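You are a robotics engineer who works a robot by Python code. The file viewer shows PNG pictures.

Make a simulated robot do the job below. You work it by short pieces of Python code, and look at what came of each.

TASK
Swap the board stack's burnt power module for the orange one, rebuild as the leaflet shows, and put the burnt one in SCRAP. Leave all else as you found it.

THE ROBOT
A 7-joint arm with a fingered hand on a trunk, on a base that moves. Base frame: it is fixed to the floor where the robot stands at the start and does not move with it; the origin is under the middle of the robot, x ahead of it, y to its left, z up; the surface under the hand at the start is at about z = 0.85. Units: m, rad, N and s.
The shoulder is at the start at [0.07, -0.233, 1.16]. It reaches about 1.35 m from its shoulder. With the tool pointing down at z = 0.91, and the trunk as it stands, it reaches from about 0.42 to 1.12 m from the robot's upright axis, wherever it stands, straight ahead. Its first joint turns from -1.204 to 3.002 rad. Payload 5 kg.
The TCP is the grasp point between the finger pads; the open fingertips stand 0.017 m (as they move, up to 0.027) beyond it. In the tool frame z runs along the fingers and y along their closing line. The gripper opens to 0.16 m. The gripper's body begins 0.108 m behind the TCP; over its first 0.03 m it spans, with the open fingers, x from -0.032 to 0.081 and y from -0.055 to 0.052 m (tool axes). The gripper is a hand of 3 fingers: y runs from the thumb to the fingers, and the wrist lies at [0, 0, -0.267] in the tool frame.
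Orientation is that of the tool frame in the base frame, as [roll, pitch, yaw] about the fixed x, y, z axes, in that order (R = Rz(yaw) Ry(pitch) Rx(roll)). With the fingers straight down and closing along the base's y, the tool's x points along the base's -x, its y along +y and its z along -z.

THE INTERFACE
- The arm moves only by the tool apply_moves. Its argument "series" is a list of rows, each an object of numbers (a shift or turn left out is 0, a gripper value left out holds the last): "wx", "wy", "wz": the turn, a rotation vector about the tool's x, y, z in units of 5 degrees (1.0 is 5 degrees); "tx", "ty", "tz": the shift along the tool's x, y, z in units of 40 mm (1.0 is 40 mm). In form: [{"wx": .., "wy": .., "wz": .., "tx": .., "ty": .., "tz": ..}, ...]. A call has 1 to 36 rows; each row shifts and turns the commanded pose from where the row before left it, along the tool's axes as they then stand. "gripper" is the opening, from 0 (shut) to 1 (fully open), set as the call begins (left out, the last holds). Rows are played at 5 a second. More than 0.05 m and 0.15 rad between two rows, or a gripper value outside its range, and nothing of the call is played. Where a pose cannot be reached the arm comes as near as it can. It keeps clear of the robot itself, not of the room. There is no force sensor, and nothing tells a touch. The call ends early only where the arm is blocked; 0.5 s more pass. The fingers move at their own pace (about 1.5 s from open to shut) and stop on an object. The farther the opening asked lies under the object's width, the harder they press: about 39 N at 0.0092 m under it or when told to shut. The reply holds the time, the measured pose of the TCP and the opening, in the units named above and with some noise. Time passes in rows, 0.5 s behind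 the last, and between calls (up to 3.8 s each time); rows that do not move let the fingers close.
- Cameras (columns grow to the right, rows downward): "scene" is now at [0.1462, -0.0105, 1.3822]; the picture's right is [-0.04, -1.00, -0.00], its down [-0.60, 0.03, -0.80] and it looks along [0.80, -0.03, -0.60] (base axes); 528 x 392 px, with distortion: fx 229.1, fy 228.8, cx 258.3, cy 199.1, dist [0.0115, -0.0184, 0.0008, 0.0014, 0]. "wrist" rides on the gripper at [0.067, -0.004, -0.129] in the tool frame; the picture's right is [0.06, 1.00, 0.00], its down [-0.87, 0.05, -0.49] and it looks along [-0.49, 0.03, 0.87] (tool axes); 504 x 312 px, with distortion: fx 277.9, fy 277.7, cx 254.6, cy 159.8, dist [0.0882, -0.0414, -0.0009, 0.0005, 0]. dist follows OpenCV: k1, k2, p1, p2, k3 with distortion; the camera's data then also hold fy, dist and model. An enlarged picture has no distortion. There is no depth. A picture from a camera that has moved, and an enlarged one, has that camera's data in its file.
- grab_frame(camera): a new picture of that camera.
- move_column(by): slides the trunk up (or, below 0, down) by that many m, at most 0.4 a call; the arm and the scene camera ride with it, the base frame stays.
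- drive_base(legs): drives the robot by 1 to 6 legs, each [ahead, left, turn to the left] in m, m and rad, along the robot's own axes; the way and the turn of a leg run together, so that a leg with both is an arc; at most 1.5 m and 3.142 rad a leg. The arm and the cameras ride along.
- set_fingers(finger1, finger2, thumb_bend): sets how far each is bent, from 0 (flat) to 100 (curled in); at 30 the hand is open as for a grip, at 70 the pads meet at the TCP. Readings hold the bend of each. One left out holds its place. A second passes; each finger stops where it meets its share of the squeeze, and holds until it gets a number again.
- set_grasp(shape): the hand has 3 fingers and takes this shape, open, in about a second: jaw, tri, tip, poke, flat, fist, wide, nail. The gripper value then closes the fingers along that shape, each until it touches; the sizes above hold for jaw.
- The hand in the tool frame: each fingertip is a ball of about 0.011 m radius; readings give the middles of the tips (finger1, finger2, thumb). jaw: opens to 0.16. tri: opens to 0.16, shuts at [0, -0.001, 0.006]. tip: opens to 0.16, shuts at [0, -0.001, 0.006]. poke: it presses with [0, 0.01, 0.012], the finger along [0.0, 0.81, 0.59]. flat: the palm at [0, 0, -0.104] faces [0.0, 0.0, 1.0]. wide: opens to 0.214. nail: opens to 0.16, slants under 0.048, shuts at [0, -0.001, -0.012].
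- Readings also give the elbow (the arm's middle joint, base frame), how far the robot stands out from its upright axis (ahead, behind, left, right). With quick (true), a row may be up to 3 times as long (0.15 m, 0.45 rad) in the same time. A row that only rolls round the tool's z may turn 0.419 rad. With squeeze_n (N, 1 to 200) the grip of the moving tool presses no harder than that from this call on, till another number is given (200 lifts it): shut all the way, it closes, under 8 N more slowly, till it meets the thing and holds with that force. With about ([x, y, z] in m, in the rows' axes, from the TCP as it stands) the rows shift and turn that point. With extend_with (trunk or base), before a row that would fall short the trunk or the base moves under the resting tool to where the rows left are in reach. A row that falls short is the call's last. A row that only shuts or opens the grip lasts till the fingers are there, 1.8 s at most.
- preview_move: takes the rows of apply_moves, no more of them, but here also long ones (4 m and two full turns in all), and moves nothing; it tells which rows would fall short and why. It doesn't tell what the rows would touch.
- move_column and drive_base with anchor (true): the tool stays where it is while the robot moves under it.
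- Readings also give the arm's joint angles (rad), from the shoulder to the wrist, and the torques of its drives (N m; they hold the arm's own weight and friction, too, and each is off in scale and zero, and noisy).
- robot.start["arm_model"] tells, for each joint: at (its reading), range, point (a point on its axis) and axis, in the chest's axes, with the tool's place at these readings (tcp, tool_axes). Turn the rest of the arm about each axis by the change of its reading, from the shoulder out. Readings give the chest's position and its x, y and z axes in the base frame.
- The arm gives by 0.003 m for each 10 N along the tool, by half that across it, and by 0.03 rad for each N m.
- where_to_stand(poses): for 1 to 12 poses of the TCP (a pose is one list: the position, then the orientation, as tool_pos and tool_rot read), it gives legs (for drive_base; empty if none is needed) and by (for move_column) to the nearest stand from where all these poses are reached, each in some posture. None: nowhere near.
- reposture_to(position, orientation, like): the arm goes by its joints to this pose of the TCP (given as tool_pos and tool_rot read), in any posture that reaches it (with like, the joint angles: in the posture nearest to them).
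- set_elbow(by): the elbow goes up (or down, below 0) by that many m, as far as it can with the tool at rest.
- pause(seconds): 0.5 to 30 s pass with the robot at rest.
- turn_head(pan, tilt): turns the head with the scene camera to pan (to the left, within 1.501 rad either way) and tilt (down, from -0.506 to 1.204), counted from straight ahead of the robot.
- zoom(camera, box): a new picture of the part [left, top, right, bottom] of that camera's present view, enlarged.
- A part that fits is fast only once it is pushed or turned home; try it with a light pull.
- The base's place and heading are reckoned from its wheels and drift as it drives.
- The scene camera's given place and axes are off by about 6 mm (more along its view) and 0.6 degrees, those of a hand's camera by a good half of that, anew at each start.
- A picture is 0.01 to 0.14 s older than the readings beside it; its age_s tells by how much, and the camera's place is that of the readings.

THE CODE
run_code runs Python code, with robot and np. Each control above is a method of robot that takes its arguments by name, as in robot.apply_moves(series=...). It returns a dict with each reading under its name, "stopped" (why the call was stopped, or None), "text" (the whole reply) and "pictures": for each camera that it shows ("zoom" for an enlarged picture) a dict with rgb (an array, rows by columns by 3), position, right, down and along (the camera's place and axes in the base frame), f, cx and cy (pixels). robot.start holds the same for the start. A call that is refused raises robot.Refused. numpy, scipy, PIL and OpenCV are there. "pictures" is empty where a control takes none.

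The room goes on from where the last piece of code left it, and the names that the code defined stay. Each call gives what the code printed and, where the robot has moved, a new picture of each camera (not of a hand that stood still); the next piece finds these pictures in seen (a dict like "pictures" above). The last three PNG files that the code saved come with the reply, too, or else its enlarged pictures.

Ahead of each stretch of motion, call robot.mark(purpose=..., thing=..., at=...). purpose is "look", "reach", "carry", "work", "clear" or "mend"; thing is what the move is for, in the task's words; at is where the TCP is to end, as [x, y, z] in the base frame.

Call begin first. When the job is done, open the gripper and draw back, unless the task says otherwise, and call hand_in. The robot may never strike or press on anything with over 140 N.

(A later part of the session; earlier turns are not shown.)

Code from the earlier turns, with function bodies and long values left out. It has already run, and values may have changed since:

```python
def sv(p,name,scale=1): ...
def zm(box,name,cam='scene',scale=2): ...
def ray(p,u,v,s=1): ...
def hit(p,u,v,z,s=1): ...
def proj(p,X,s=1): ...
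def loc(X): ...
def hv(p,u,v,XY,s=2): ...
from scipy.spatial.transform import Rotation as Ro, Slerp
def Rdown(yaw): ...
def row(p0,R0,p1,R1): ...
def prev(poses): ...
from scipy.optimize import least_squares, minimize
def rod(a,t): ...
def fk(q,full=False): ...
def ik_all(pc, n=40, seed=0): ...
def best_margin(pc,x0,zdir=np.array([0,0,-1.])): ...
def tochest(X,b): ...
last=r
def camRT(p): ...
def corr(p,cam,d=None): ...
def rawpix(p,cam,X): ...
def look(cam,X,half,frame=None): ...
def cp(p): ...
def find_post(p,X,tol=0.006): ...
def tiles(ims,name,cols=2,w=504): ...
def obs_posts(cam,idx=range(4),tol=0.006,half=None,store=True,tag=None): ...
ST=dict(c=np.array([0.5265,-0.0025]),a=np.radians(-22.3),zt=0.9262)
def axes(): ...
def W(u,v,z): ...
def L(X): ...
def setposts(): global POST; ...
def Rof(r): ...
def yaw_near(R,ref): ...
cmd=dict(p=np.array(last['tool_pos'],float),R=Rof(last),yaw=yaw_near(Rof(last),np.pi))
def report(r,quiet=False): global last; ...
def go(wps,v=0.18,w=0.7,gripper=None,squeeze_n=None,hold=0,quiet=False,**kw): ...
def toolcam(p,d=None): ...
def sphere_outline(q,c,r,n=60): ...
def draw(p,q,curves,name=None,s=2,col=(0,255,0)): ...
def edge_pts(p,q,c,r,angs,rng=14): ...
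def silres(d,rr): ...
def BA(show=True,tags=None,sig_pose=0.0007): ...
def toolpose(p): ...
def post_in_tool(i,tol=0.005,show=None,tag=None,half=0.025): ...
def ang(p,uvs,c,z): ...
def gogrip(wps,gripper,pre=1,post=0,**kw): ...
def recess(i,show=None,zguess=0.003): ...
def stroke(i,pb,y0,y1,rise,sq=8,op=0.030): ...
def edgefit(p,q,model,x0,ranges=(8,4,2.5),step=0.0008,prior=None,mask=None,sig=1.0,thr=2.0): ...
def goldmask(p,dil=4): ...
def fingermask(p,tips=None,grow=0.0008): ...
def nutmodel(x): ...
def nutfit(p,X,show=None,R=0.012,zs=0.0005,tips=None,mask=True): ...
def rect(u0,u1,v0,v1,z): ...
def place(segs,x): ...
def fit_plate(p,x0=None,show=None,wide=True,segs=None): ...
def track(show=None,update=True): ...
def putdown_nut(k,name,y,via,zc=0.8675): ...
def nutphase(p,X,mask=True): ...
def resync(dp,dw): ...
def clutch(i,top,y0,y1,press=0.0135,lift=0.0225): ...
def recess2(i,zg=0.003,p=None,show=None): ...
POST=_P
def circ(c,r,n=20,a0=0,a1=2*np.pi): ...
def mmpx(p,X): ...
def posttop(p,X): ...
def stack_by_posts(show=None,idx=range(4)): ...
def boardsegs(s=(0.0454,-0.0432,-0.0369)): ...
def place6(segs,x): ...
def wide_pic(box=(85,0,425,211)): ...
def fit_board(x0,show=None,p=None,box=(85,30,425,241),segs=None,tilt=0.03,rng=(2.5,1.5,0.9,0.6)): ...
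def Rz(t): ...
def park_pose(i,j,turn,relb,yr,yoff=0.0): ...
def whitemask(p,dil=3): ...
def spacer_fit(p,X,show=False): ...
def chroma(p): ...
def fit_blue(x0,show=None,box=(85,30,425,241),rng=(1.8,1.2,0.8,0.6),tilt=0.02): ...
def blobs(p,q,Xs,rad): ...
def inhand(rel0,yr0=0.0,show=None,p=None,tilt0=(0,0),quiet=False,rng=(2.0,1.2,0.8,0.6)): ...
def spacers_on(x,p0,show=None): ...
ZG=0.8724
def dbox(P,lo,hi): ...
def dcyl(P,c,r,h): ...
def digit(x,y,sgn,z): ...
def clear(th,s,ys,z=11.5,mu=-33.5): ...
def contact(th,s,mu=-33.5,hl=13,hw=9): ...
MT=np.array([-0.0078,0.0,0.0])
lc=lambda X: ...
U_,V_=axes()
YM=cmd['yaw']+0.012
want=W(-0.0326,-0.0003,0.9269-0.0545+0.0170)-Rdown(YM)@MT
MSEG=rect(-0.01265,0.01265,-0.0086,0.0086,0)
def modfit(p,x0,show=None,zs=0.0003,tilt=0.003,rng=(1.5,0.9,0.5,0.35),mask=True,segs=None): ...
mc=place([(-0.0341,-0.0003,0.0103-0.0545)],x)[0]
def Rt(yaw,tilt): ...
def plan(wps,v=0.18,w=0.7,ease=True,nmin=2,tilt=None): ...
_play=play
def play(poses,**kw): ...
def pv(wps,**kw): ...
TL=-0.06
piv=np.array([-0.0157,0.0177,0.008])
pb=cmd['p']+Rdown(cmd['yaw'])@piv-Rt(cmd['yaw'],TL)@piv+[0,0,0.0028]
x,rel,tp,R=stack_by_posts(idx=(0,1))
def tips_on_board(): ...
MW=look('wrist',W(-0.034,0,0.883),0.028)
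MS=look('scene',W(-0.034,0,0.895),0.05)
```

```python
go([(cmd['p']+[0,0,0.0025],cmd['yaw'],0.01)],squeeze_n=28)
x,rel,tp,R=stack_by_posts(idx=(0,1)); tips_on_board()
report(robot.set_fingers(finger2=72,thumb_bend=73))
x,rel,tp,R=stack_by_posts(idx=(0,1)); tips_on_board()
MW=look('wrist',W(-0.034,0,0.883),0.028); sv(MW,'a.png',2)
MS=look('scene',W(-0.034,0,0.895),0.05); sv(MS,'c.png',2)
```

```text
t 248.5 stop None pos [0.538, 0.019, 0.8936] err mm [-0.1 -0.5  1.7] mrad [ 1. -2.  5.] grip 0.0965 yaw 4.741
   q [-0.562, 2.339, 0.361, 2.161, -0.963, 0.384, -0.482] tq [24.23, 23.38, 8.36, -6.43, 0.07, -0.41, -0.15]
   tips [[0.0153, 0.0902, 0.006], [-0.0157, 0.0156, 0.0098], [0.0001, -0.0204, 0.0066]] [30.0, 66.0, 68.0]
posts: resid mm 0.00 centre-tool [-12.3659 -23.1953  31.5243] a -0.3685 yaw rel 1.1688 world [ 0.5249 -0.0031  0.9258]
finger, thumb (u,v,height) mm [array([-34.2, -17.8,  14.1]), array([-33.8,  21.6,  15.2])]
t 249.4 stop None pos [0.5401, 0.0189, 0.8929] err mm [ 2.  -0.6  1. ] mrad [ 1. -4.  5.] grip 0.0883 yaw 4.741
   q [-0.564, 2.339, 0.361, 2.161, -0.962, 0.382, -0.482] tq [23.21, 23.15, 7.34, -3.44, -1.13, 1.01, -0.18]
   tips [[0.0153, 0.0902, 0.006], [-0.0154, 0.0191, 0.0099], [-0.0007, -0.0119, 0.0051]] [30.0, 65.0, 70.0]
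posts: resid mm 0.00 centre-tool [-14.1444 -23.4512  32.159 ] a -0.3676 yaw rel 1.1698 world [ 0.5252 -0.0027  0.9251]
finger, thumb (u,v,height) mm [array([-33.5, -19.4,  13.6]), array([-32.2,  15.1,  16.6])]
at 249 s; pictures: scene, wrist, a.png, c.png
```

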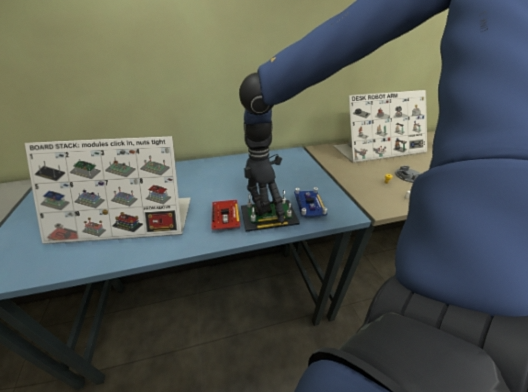

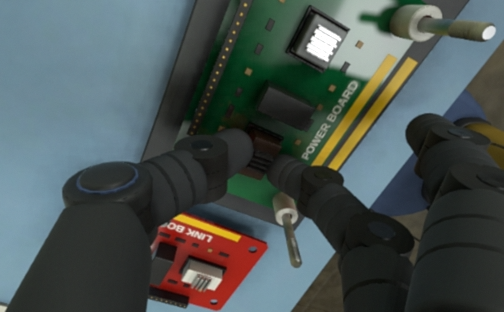

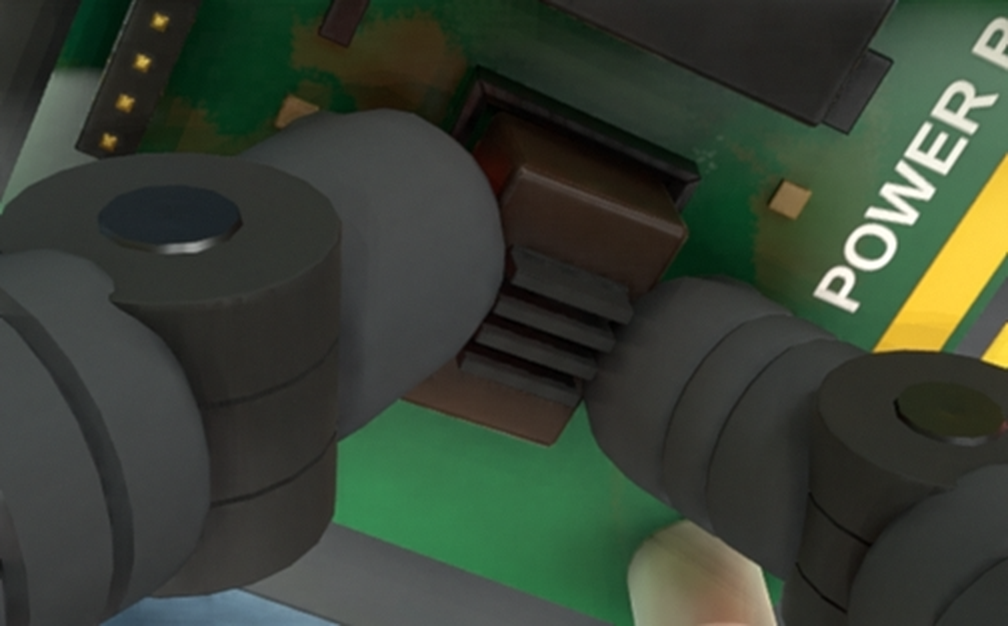

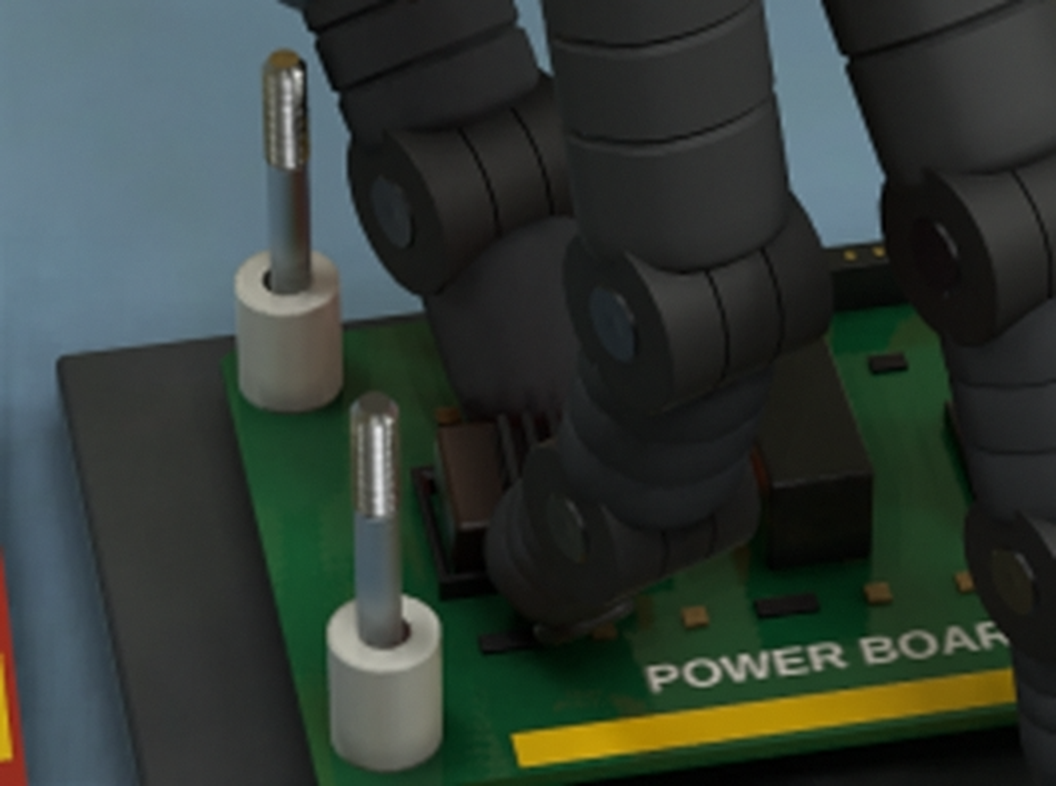

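```python
q=cp(MW); cs=np.array([(0.01265,0.0086,0),(0.01265,-0.0086,0),(-0.01265,-0.0086,0)]); uv=np.array([(520,165),(687,233),(552,444)])
mc=place([(-0.0341,-0.0003,0.0103-0.0545)],x)[0]
qs=cp(MS); off=np.r_[ST['c'],0.9269]-np.r_[x[:2],x[3]]
def f(y):
    P=place6(cs,y); r=np.array([proj(q,X,2) for X in P])-uv
    P2=place6([(-0.01265,0.0086,0),(-0.01265,-0.0086,0)],y)+off; r2=np.array([proj(qs,X,2) for X in P2])-np.array([(439,424),(457,526)])+SB
    return np.r_[r.ravel(),r2.ravel()]
SB=np.array([376,398])-proj(qs,POST[0],2); print(SB)
s=least_squares(f,np.r_[mc[:2],x[2],mc[2],0,0],x_scale=0.001); y=s.x; print(s.fun)
d=np.r_[y[:2],y[3]]-mc; print('moved u,v,z',d@U_*1000,d@V_*1000,d[2]*1000,'yaw',np.degrees(y[2]-x[2]),'tilts',np.degrees(y[4:6]))
a=look('wrist',W(-0.034,0,0.883),0.018); a['rgb']=np.clip((a['rgb']/255.)**0.55*255,0,255).astype(np.uint8); sv(a,'a.png',2)
a=look('scene',W(0,0,0.88),0.07); sv(a,'b.png',2)
```

```text
[ 7.0326 -2.0324]
[ 0.2281  0.9971  0.0115 -1.0791 -2.2723  1.8891  0.7429  1.2296  2.6555  0.2428]
moved u,v,z 1.075047255342467 -2.0245734917002047 1.8707794221420881 yaw -1.568022793525424 tilts [ 8.9167 -0.0773]
at 249 s; pictures: a.png, b.png
```

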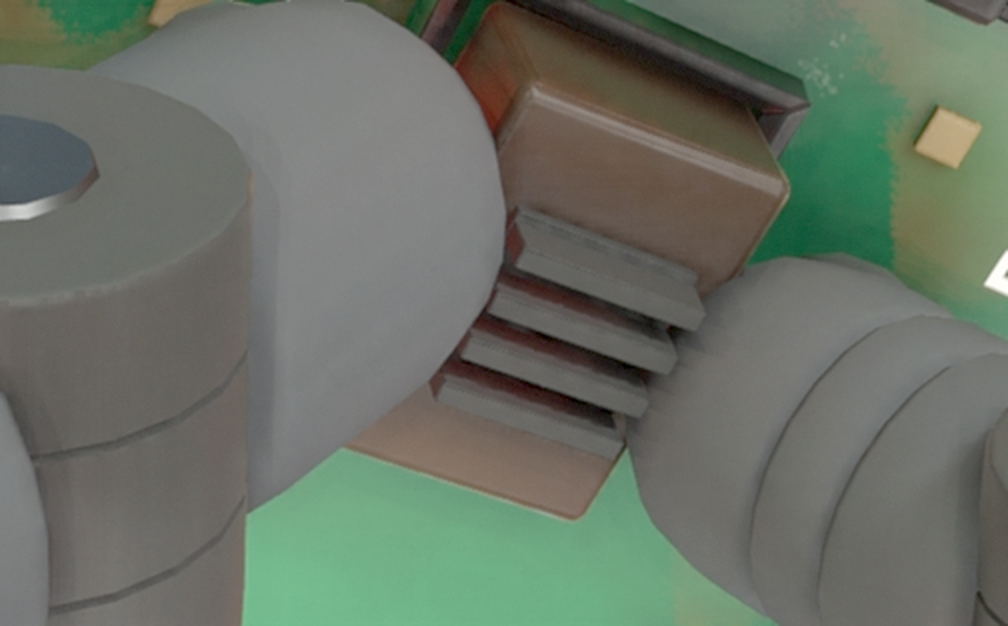

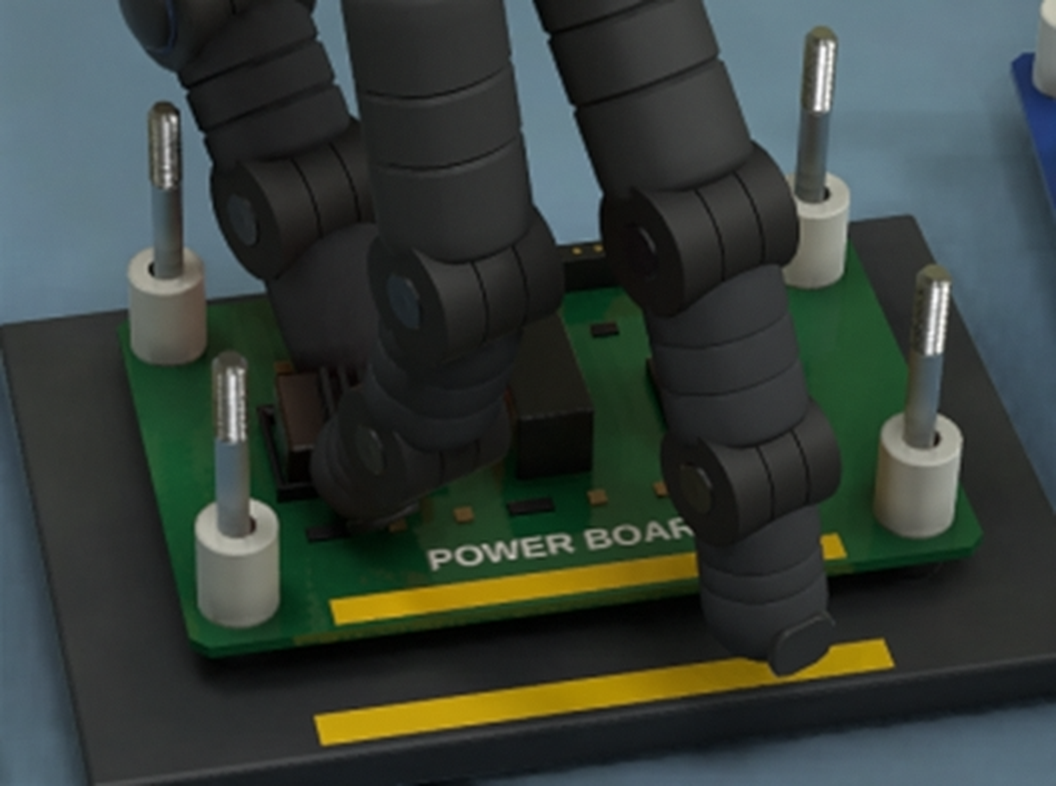

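```python
robot.mark(purpose='work',thing='burnt power module',at=[float(v) for v in cmd['p']+[0,0,0.006]])
go([(cmd['p']+[0,0,0.006],cmd['yaw'],0.012)],squeeze_n=12,hold=1)
x,rel,tp,R=stack_by_posts(idx=(0,1)); tips_on_board()
def bright(a): a=dict(a); a['rgb']=np.clip((a['rgb']/255.)**0.6*255,0,255).astype(np.uint8); return a
MW=look('wrist',W(-0.034,0,0.887),0.024); sv(bright(MW),'a.png',2)
MS=look('scene',W(-0.034,0,0.89),0.04); sv(bright(MS),'b.png',2)
```

```text
t 250.9 stop None pos [0.5391, 0.0196, 0.8986] err mm [1.  0.1 0.7] mrad [-2. -2.  3.] grip 0.0873 yaw 4.741
   q [-0.553, 2.34, 0.361, 2.162, -0.969, 0.391, -0.48] tq [25.89, 24.42, 9.16, -6.48, -0.76, 0.15, -0.18]
   tips [[0.0153, 0.0902, 0.006], [-0.0153, 0.0168, 0.0088], [0.0003, -0.0102, 0.0053]] [30.0, 66.0, 70.0]
posts: resid mm 0.00 centre-tool [-12.151  -23.1211  27.1768] a -0.3683 yaw rel 1.1707 world [ 0.5245 -0.0035  0.9262]
finger, thumb (u,v,height) mm [array([-33.3, -18.9,  19.5]), array([-29.5,  12.2,  21.4])]
at 251 s; pictures: scene, wrist, a.png, b.png
```

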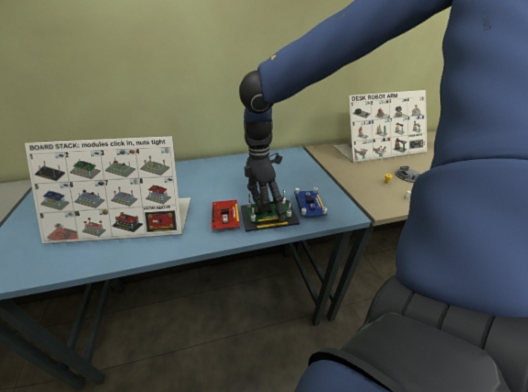

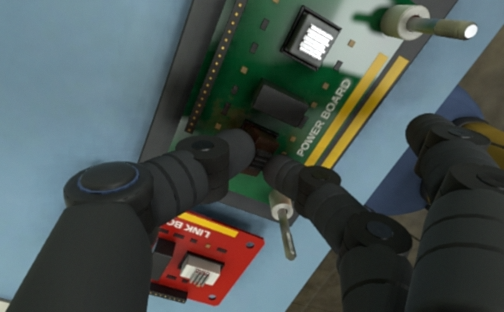

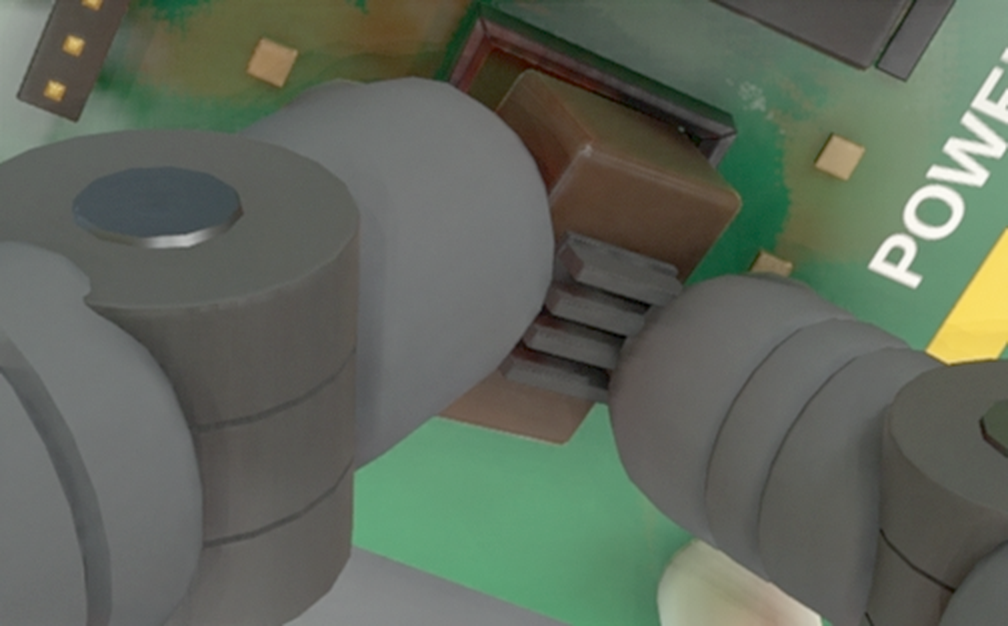

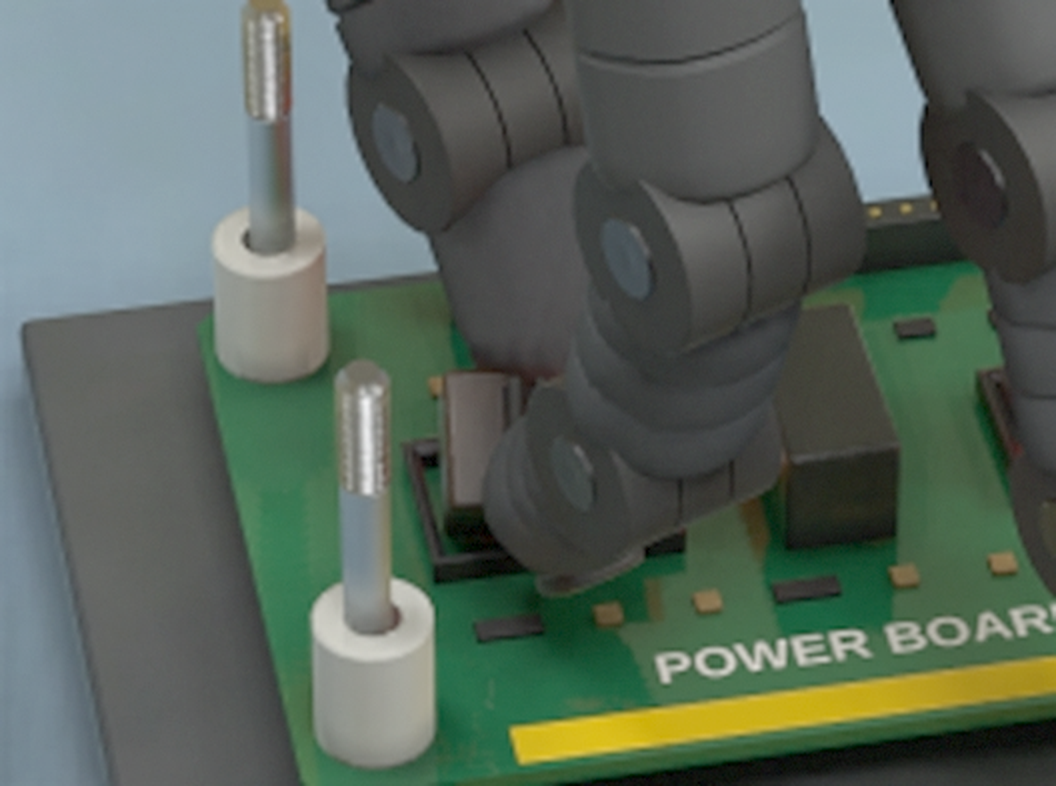

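```python
def modpnp(p,cs,uv,y0,extra=None):
    q=cp(p)
    f=lambda y:np.r_[(np.array([proj(q,X,2) for X in place6(cs,y)])-np.array(uv)).ravel(),extra(y) if extra else []]
    s=least_squares(f,y0,x_scale=0.001); return s.x,s.fun
mc=place([(-0.0341,-0.0003,0.0103-0.0545)],x)[0]; qs=cp(MS); off=np.r_[ST['c'],0.9269]-np.r_[x[:2],x[3]]; SB=np.array([363,369])-proj(qs,POST[0],2)
ex=lambda y:(np.array([proj(qs,X+off,2) for X in place6([(-0.01265,0.0086,0),(-0.01265,-0.0086,0)],y)])-np.array([(444,374),(443,509)])+SB).ravel()
y,res=modpnp(MW,[(0.01265,0.0086,0),(0.01265,-0.0086,0),(-0.01265,-0.0086,0),(0.01265,0.0086,-0.0103)],[(588,147),(741,200),(566,445),(526,68)],np.r_[mc[:2],x[2],mc[2]+0.005,0.3,0],ex); print(res)
d=np.r_[y[:2],y[3]]-mc; print('moved u,v,z',d@U_*1000,d@V_*1000,d[2]*1000,'yaw',np.degrees(y[2]-x[2]),'tilts',np.degrees(y[4:6]))
Mo=place6(np.eye(3),y)-place6([[0,0,0]],y)
for c in last['fingertips'][1:]: print('tip in module frame',Mo@(tp+R@np.array(c)-np.r_[y[:2],y[3]])*1000)
cor=place6([(a,b,c) for a in (-.01265,.01265) for b in (-.0086,.0086) for c in (-.0103,)],y); print('bottom corners above board',(cor[:,2]-(x[3]-0.0545))*1000)
```

```text
[ 0.964  -1.8322 -0.9507  2.2451 -2.4026  0.1214 -1.0887  2.8213  0.8748  1.762   5.9182  0.3587]
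moved u,v,z 1.3614245011830781 -4.2049266598843404 3.4125482927492845 yaw -7.650841108569293 tilts [27.0092  3.6625]
tip in module frame [  0.806  -10.1013  11.7144]
tip in module frame [ 0.7608 18.6739 -0.7993]
bottom corners above board [ 1.4318  9.2375 -0.1251  7.6806]
at 251 s; pictures: none, as the robot has not moved
```

```python
robot.mark(purpose='mend',thing='burnt power module',at=[float(v) for v in cmd['p']+[0,0,-0.006]])
report(robot.set_fingers(finger2=64.5,thumb_bend=64.5))
x,rel,tp,R=stack_by_posts(idx=(0,1)); tips_on_board()
MW=look('wrist',W(-0.034,0,0.885),0.024); sv(bright(MW),'a.png',2)
MS=look('scene',W(-0.034,0,0.89),0.04); sv(bright(MS),'b.png',2)
```

```text
t 252.1 stop None pos [0.5391, 0.0194, 0.8981] err mm [ 1.  -0.1  0.2] mrad [-1. -2.  3.] grip 0.1002 yaw 4.741
   q [-0.553, 2.34, 0.361, 2.162, -0.969, 0.391, -0.48] tq [26.33, 25.03, 9.84, -6.81, -0.28, 0.03, -0.2]
   tips [[0.0153, 0.0902, 0.006], [-0.0145, 0.0247, 0.0097], [-0.0004, -0.0239, 0.0053]] [30.0, 62.0, 64.0]
posts: resid mm 0.00 centre-tool [-12.1192 -22.9648  27.5074] a -0.3688 yaw rel 1.1703 world [ 0.5246 -0.0036  0.9261]
finger, thumb (u,v,height) mm [array([-29.3, -25.9,  18.7]), array([-35.3,  24.5,  20.3])]
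at 252 s; pictures: scene, wrist, a.png, b.png
```

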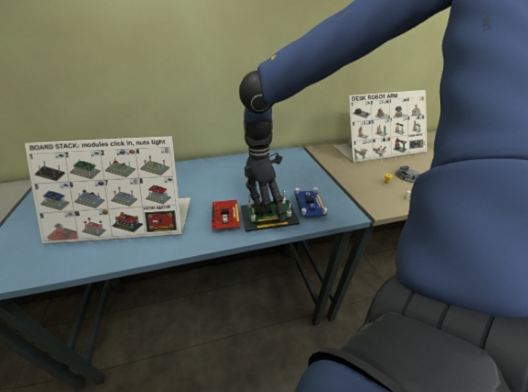

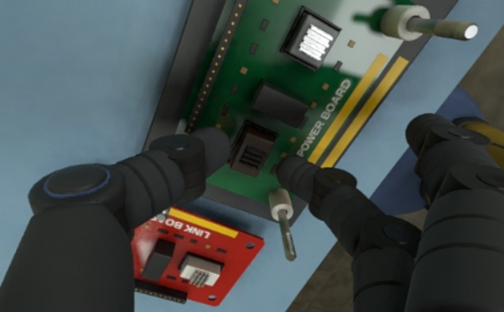

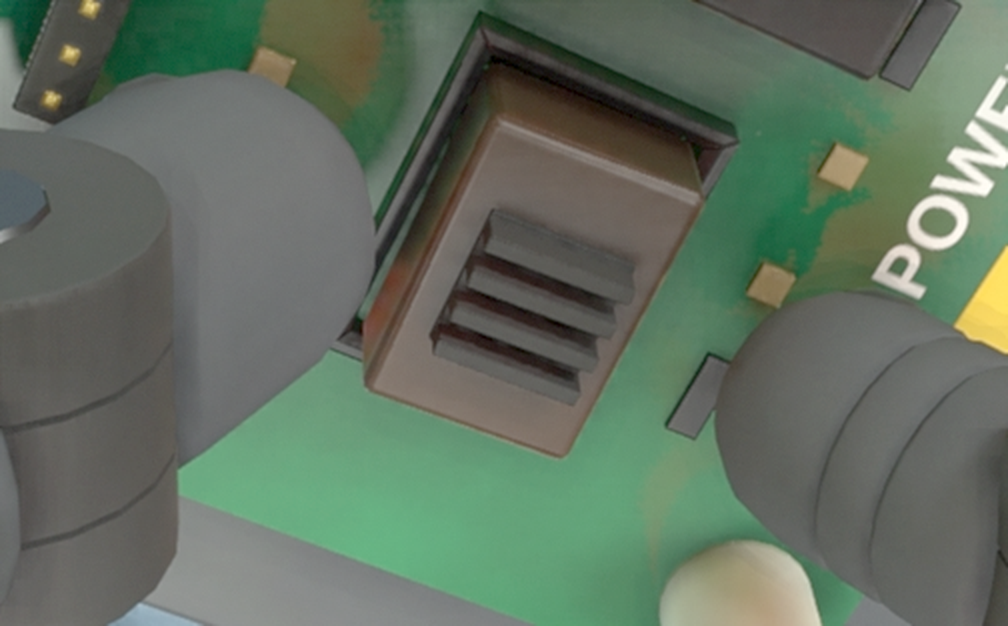

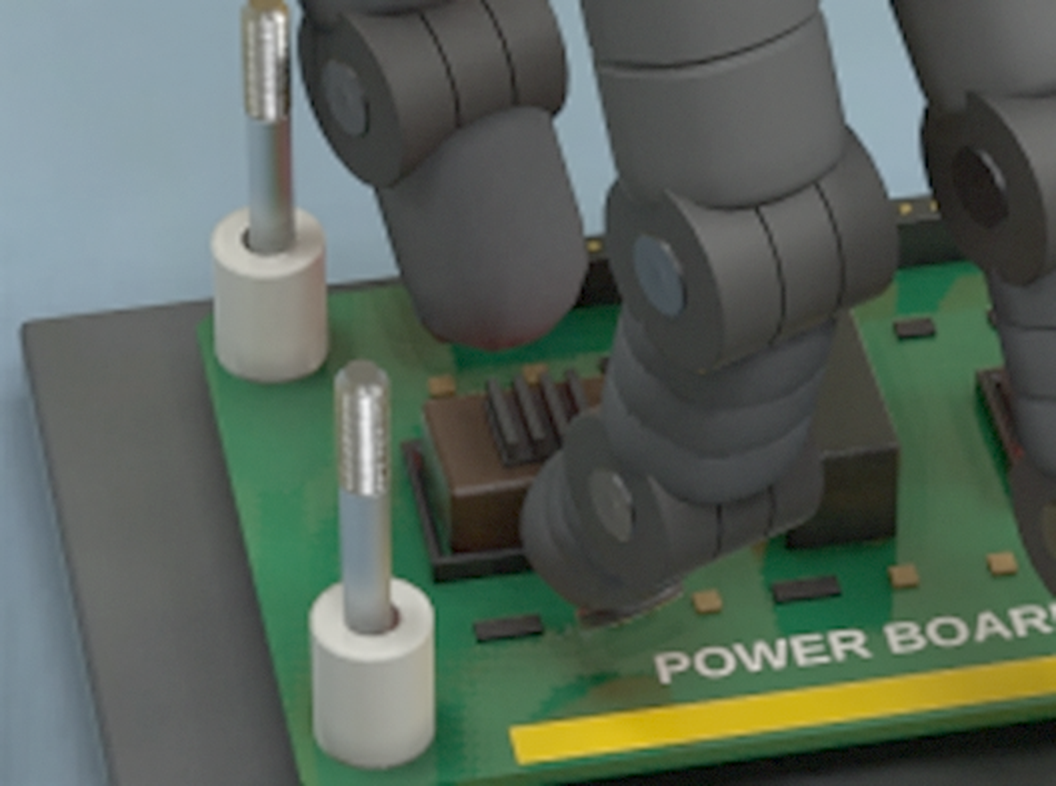

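```python
import inspect
r=robot.grab_frame(camera='wrist'); pw=r['pictures']['wrist']
sv(pw,'w0.png',2)
pz=look('wrist',W(-0.034,0,0.880),0.04)
print(type(pz))
sv(pz,'w1.png',1)
ps=look('scene',W(-0.034,0,0.880),0.06)
sv(ps,'s1.png',1)
import dis
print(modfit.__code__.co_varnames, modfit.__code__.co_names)
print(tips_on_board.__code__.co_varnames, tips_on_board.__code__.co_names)
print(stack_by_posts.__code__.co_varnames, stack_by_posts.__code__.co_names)
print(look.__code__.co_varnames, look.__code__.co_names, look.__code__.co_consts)
```

```text
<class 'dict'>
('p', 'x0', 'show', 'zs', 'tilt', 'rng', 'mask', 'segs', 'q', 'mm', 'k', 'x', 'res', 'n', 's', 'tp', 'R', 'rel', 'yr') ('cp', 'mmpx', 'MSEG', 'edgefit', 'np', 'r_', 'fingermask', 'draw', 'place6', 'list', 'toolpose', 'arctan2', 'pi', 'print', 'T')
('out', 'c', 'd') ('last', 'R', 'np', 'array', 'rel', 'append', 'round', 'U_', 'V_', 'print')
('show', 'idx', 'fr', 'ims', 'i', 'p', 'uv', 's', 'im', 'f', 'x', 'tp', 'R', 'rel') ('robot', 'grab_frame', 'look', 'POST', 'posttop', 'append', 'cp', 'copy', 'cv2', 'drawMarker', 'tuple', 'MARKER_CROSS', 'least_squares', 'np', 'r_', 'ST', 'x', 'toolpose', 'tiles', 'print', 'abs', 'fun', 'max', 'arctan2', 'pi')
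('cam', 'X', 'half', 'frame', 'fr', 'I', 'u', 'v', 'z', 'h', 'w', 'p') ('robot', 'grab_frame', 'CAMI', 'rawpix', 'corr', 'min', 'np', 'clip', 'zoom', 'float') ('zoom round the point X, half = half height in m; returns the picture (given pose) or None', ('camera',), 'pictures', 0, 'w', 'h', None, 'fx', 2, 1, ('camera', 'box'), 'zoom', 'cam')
at 252 s; pictures: w0.png, w1.png, s1.png
```

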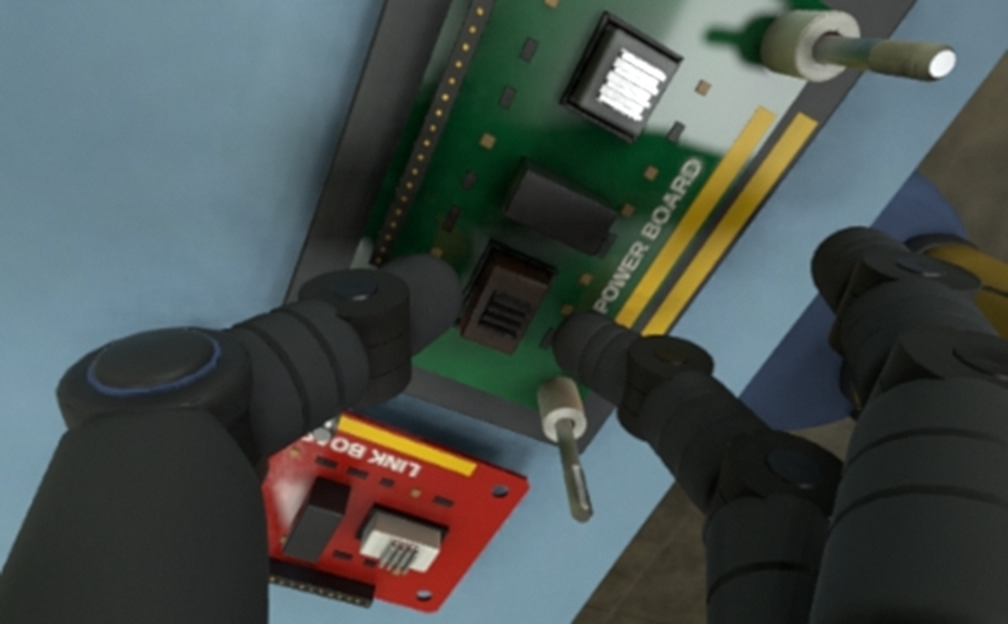

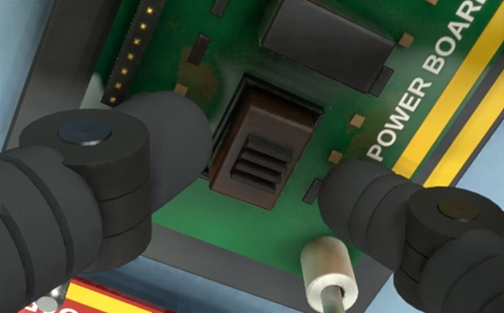

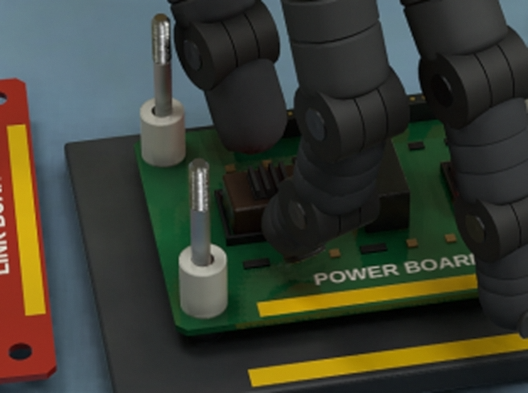

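```python
x,rel,tp,R=stack_by_posts(show='posts.png',idx=[0,1])
print(x,rel,tp)
tips_on_board()
pz=look('wrist',W(-0.034,0,0.880),0.026)
c0=W(-0.034,0,0.8827)
xm=modfit(pz,[c0[0],c0[1],ST['a'],0.8827],show='m.png',zs=0.002)
print(xm)
sv(pz,'w1.png',2)
```

```text
posts: resid mm 0.00 centre-tool [-12.114  -22.9632  27.516 ] a -0.3687 yaw rel 1.1704 world [ 0.5246 -0.0036  0.9261]
[ 0.5246 -0.0036 -0.3687  0.9261] [-0.0121 -0.023   0.0275] [0.5367 0.0194 0.8986]
finger, thumb (u,v,height) mm [array([-29.3, -25.9,  18.7]), array([-35.3,  24.5,  20.3])]
module: fit 0.29 n 138 centre-tool [ 2.2615 -1.955   4.2831] in tool [ 2.0384 -1.9385 -4.401 ] yaw rel 1.2264 a -0.3127 tilt [ -15.7425 -214.5426]
(array([ 0.539 ,  0.0174, -0.3127,  0.9029, -0.0157, -0.2145]), array([ 0.0023, -0.002 ,  0.0043]), np.float64(1.226359574735786))
at 252 s; pictures: posts.png, m.png, w1.png
```

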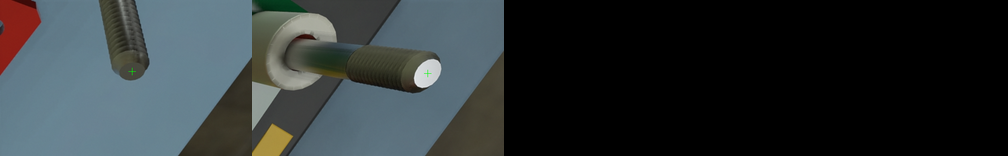

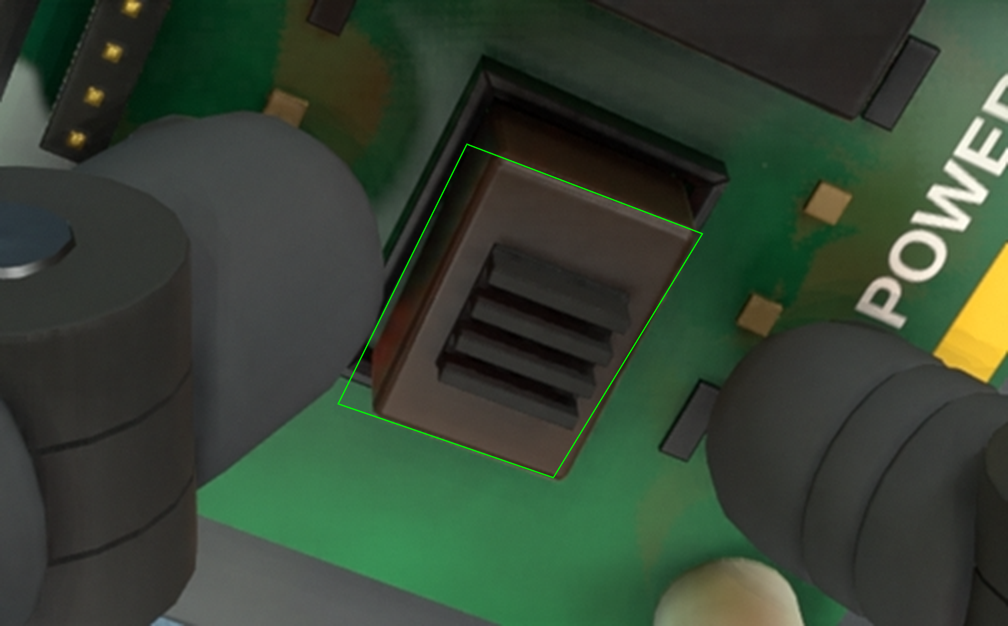

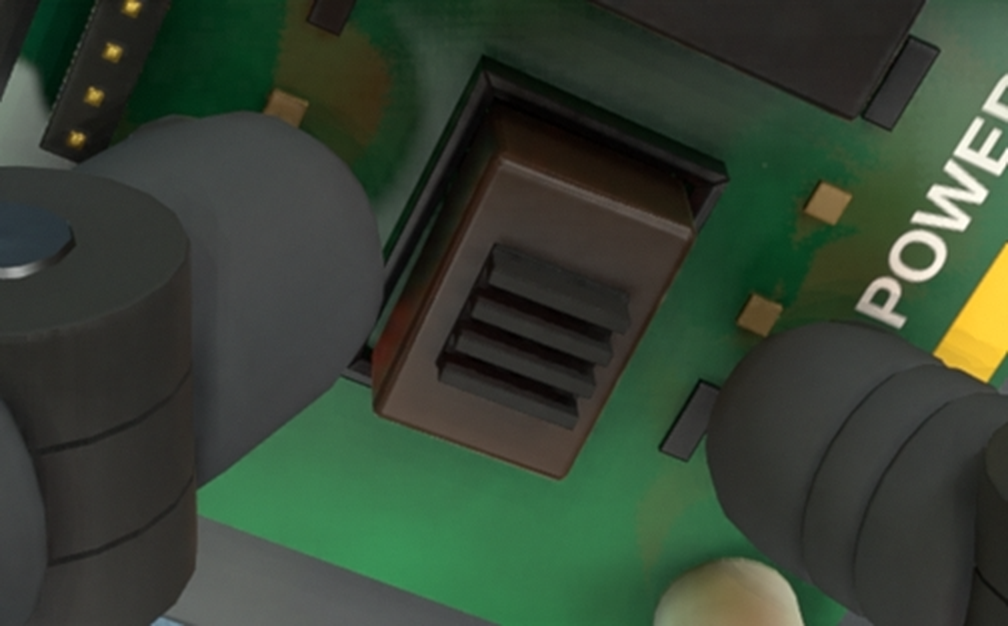

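```python
from scipy.optimize import least_squares
from scipy.spatial.transform import Rotation as Rot
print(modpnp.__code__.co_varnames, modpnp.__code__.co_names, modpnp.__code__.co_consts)
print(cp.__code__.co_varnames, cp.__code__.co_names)
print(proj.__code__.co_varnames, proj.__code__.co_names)
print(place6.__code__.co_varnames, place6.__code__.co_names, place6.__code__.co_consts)
print(MSEG)
q=cp(pz)
print(q.keys())
# socket outer top corners and module top corners
print('socket', [L(hit(q,u,v,ZG+0.0033-0.0008,2))*1000 for u,v in [(484,57),(725,168),(341,376)]])
for z in (0.8827,0.8837,0.8847):
    P=np.array([L(hit(q,u,v,z-0.0008,2))*1000 for u,v in [(497,157),(695,236),(567,480),(375,414)]])
    print(z,P.round(1).tolist(),P.mean(0).round(1),np.linalg.norm(P-np.roll(P,1,0),axis=1).round(1))
```

```text
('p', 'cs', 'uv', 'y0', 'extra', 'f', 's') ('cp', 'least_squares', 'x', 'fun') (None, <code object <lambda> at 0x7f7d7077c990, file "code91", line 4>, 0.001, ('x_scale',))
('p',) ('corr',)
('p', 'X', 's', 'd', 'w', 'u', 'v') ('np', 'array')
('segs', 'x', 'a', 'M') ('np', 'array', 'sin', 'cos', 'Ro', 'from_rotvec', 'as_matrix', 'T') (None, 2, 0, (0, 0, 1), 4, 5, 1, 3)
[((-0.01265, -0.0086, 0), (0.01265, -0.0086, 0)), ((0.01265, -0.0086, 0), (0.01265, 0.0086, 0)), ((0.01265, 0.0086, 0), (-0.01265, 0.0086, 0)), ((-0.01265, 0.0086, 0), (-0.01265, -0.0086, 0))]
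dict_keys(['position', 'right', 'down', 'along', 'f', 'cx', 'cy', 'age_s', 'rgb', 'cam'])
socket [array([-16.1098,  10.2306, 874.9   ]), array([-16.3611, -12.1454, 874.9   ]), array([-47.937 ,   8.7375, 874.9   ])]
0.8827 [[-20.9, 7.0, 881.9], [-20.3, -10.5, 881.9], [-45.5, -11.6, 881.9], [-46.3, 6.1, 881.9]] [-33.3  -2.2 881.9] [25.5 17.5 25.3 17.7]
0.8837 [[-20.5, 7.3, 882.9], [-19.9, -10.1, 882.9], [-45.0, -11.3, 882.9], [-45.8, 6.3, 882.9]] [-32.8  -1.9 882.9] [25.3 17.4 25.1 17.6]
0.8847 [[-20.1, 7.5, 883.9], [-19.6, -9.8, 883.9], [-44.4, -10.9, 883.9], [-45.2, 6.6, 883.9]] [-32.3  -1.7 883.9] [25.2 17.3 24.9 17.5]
at 252 s; pictures: none, as the robot has not moved
```

```python
tp2,R2=toolpose(pz)
def hit_rel(p,u,v,zrel,s=1):
    q=cp(p); t,Rr=toolpose(p)
    return hit(q,u,v,t[2]+zrel,s)-t
def stackcoords(Xrel,rel,a):
    d=Xrel-rel
    return np.array([d[0]*np.sin(a)*1+0,0,0])
print(U_,V_, W(1,0,0)-W(0,0,0))
zb=rel[2]-(0.9269-0.8724)
def sc(Xrel): 
    d=Xrel-rel; return np.array([d@U_ if len(U_)==3 else d[:2]@U_, d@V_ if len(V_)==3 else d[:2]@V_, Xrel[2]-zb])*1000
S=np.array([sc(hit_rel(pz,u,v,zb+0.0033,2)) for u,v in [(484,57),(725,168),(341,376)]]);print(S.round(1), ((S[1]+S[2])/2).round(1))
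for h in (0.0103,0.0113,0.0123,0.0133):
    P=np.array([sc(hit_rel(pz,u,v,zb+h,2)) for u,v in [(497,157),(695,236),(567,480),(375,414)]])
    print(h,P.round(1).tolist(),P.mean(0).round(1),np.linalg.norm(P-np.roll(P,1,0),axis=1).round(1))
pg=look('wrist',W(0.034,0,0.880),0.026); sv(pg,'g.png',2)
ps=look('scene',W(-0.034,0,0.880),0.025); sv(ps,'s1.png',2)
```

```text
[-0.3607 -0.9327  0.    ] [ 0.9327 -0.3607  0.    ] [-0.3607 -0.9327  0.    ]
[[-17.1  10.8   3.3]
 [-17.4 -11.6   3.3]
 [-49.    9.3   3.3]] [-33.2  -1.1   3.3]
0.0103 [[-21.9, 7.6, 10.3], [-21.3, -9.9, 10.3], [-46.6, -11.0, 10.3], [-47.4, 6.7, 10.3]] [-34.3  -1.7  10.3] [25.5 17.5 25.2 17.7]
0.0113 [[-21.5, 7.9, 11.3], [-21.0, -9.5, 11.3], [-46.0, -10.7, 11.3], [-46.8, 6.9, 11.3]] [-33.8  -1.4  11.3] [25.3 17.4 25.1 17.6]
0.0123 [[-21.1, 8.1, 12.3], [-20.6, -9.2, 12.3], [-45.5, -10.3, 12.3], [-46.3, 7.1, 12.3]] [-33.4  -1.1  12.3] [25.2 17.3 24.9 17.5]
0.0133 [[-20.7, 8.3, 13.3], [-20.2, -8.9, 13.3], [-44.9, -10.0, 13.3], [-45.7, 7.4, 13.3]] [-32.9  -0.8  13.3] [25.  17.2 24.7 17.4]
at 252 s; pictures: g.png, s1.png
```

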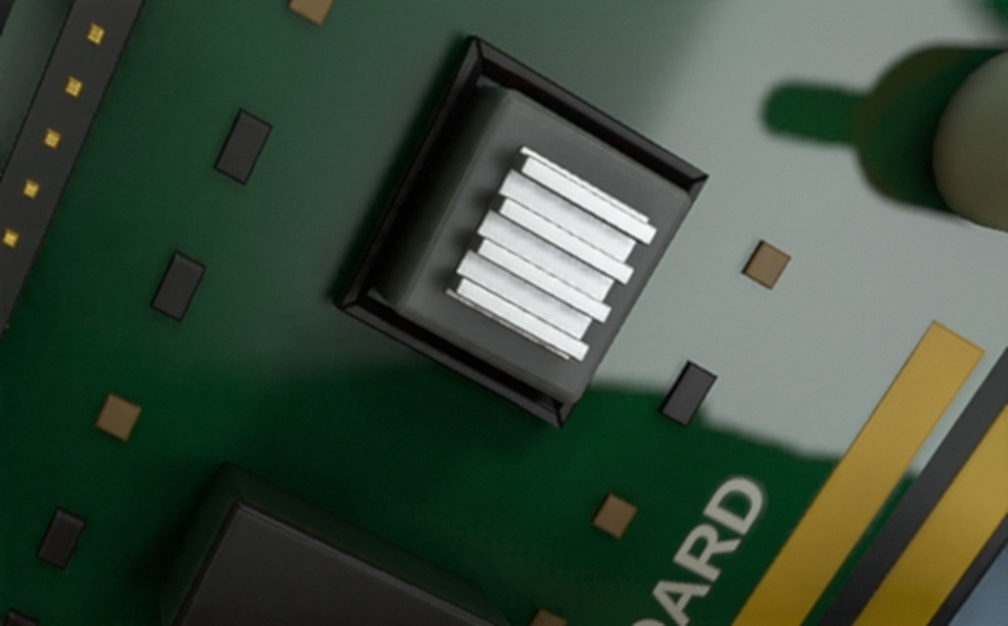

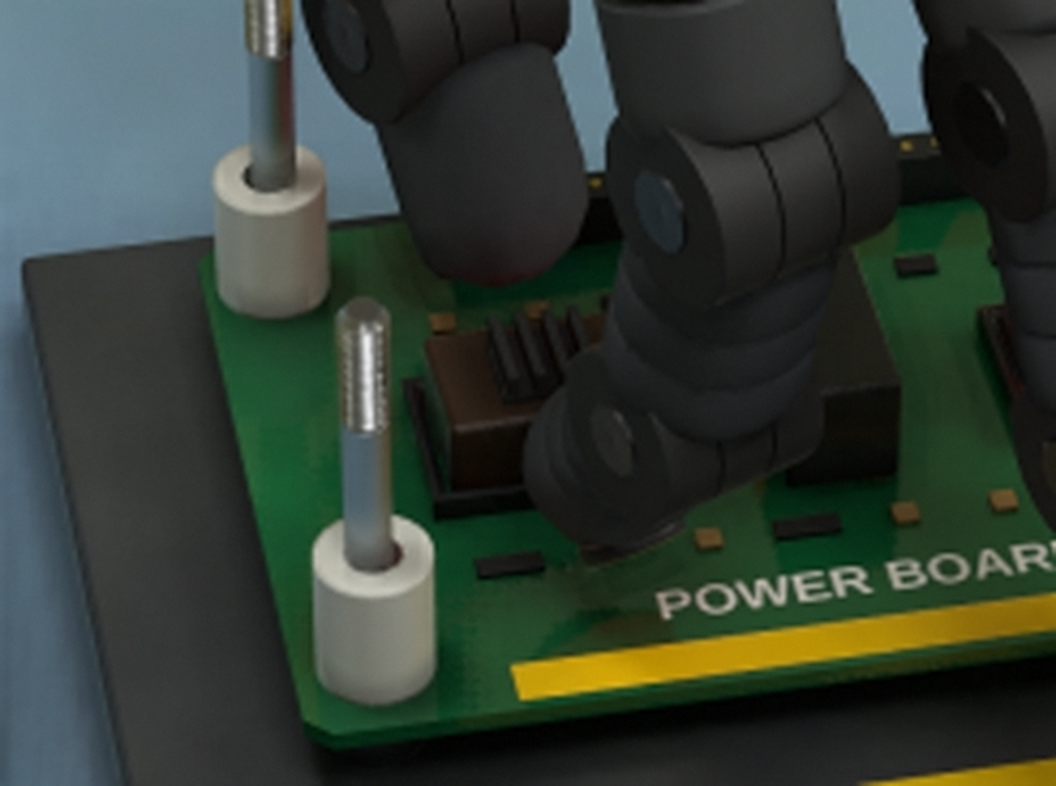

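```python
def tips_pred(dp,tilt,yaw=None,ft=None):
    # tips (u,v,h) if the tool is shifted by dp (world) and set to tilt
    Rn=Rt(cmd['yaw'] if yaw is None else yaw,tilt)
    ft=np.array(last['fingertips'] if ft is None else ft)
    return [sc(Rn@f+dp).round(1) for f in ft[1:]]
dp=-0.0007*U_+np.array([0,0,-0.0062])
print(tips_pred(dp,-0.10), tips_pred(dp,-0.10,ft=[[0,0,0],[-0.0145,0.0176,0.0095],[0,-0.0175,0.0055]]))
```

```text
[array([-30. , -26.2,  13.6]), array([-35.9,  24.3,  13.1])] [array([-32.7, -19.6,  13.1]), array([-33. ,  18.6,  13.6])]
at 252 s; pictures: none, as the robot has not moved
```

```python
pt=cmd['p']+dp
robot.mark(purpose='reach',thing='burnt power module',at=[float(v) for v in pt])
r=go([(pt,cmd['yaw'],0.03,-0.10)],v=0.03)
r=robot.set_fingers(finger2=65.3,thumb_bend=66.3); report(r)
x,rel,tp,R=stack_by_posts(idx=[0,1]); zb=rel[2]-(0.9269-0.8724)
tips_on_board()
pz=look('wrist',W(-0.034,0,0.880),0.026); sv(pz,'w1.png',2)
ps=look('scene',W(-0.034,0,0.880),0.025); sv(ps,'s1.png',2)
```

```text
t 253.2 stop None pos [0.5381, 0.02, 0.8933] err mm [-0.3 -0.1  1.6] mrad [-2. -6.  4.] grip 0.0997 yaw 4.741
   q [-0.578, 2.356, 0.363, 2.138, -0.969, 0.424, -0.49] tq [25.85, 22.79, 8.42, -5.87, -0.45, 0.02, -0.22]
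   tips [[0.0153, 0.0902, 0.006], [-0.0147, 0.0228, 0.0071], [0.0004, -0.0233, 0.0053]] [30.0, 64.0, 64.0]
t 254.5 stop None pos [0.5384, 0.0191, 0.8928] err mm [ 0.  -1.   1.1] mrad [-2. -5.  4.] grip 0.0969 yaw 4.741
   q [-0.581, 2.358, 0.365, 2.138, -0.969, 0.424, -0.489] tq [26.98, 23.07, 9.28, -6.55, -0.25, -0.02, -0.23]
   tips [[0.0153, 0.0902, 0.006], [-0.0148, 0.0214, 0.0073], [-0.0001, -0.0214, 0.004]] [30.0, 65.0, 65.0]
posts: resid mm 0.00 centre-tool [-12.833  -24.1011  33.3558] a -0.3655 yaw rel 1.1719 world [ 0.5247 -0.0038  0.9258]
finger, thumb (u,v,height) mm [array([-32.1, -22.8,  15.9]), array([-35.4,  22.5,  15.1])]
at 254 s; pictures: scene, wrist, w1.png, s1.png
```

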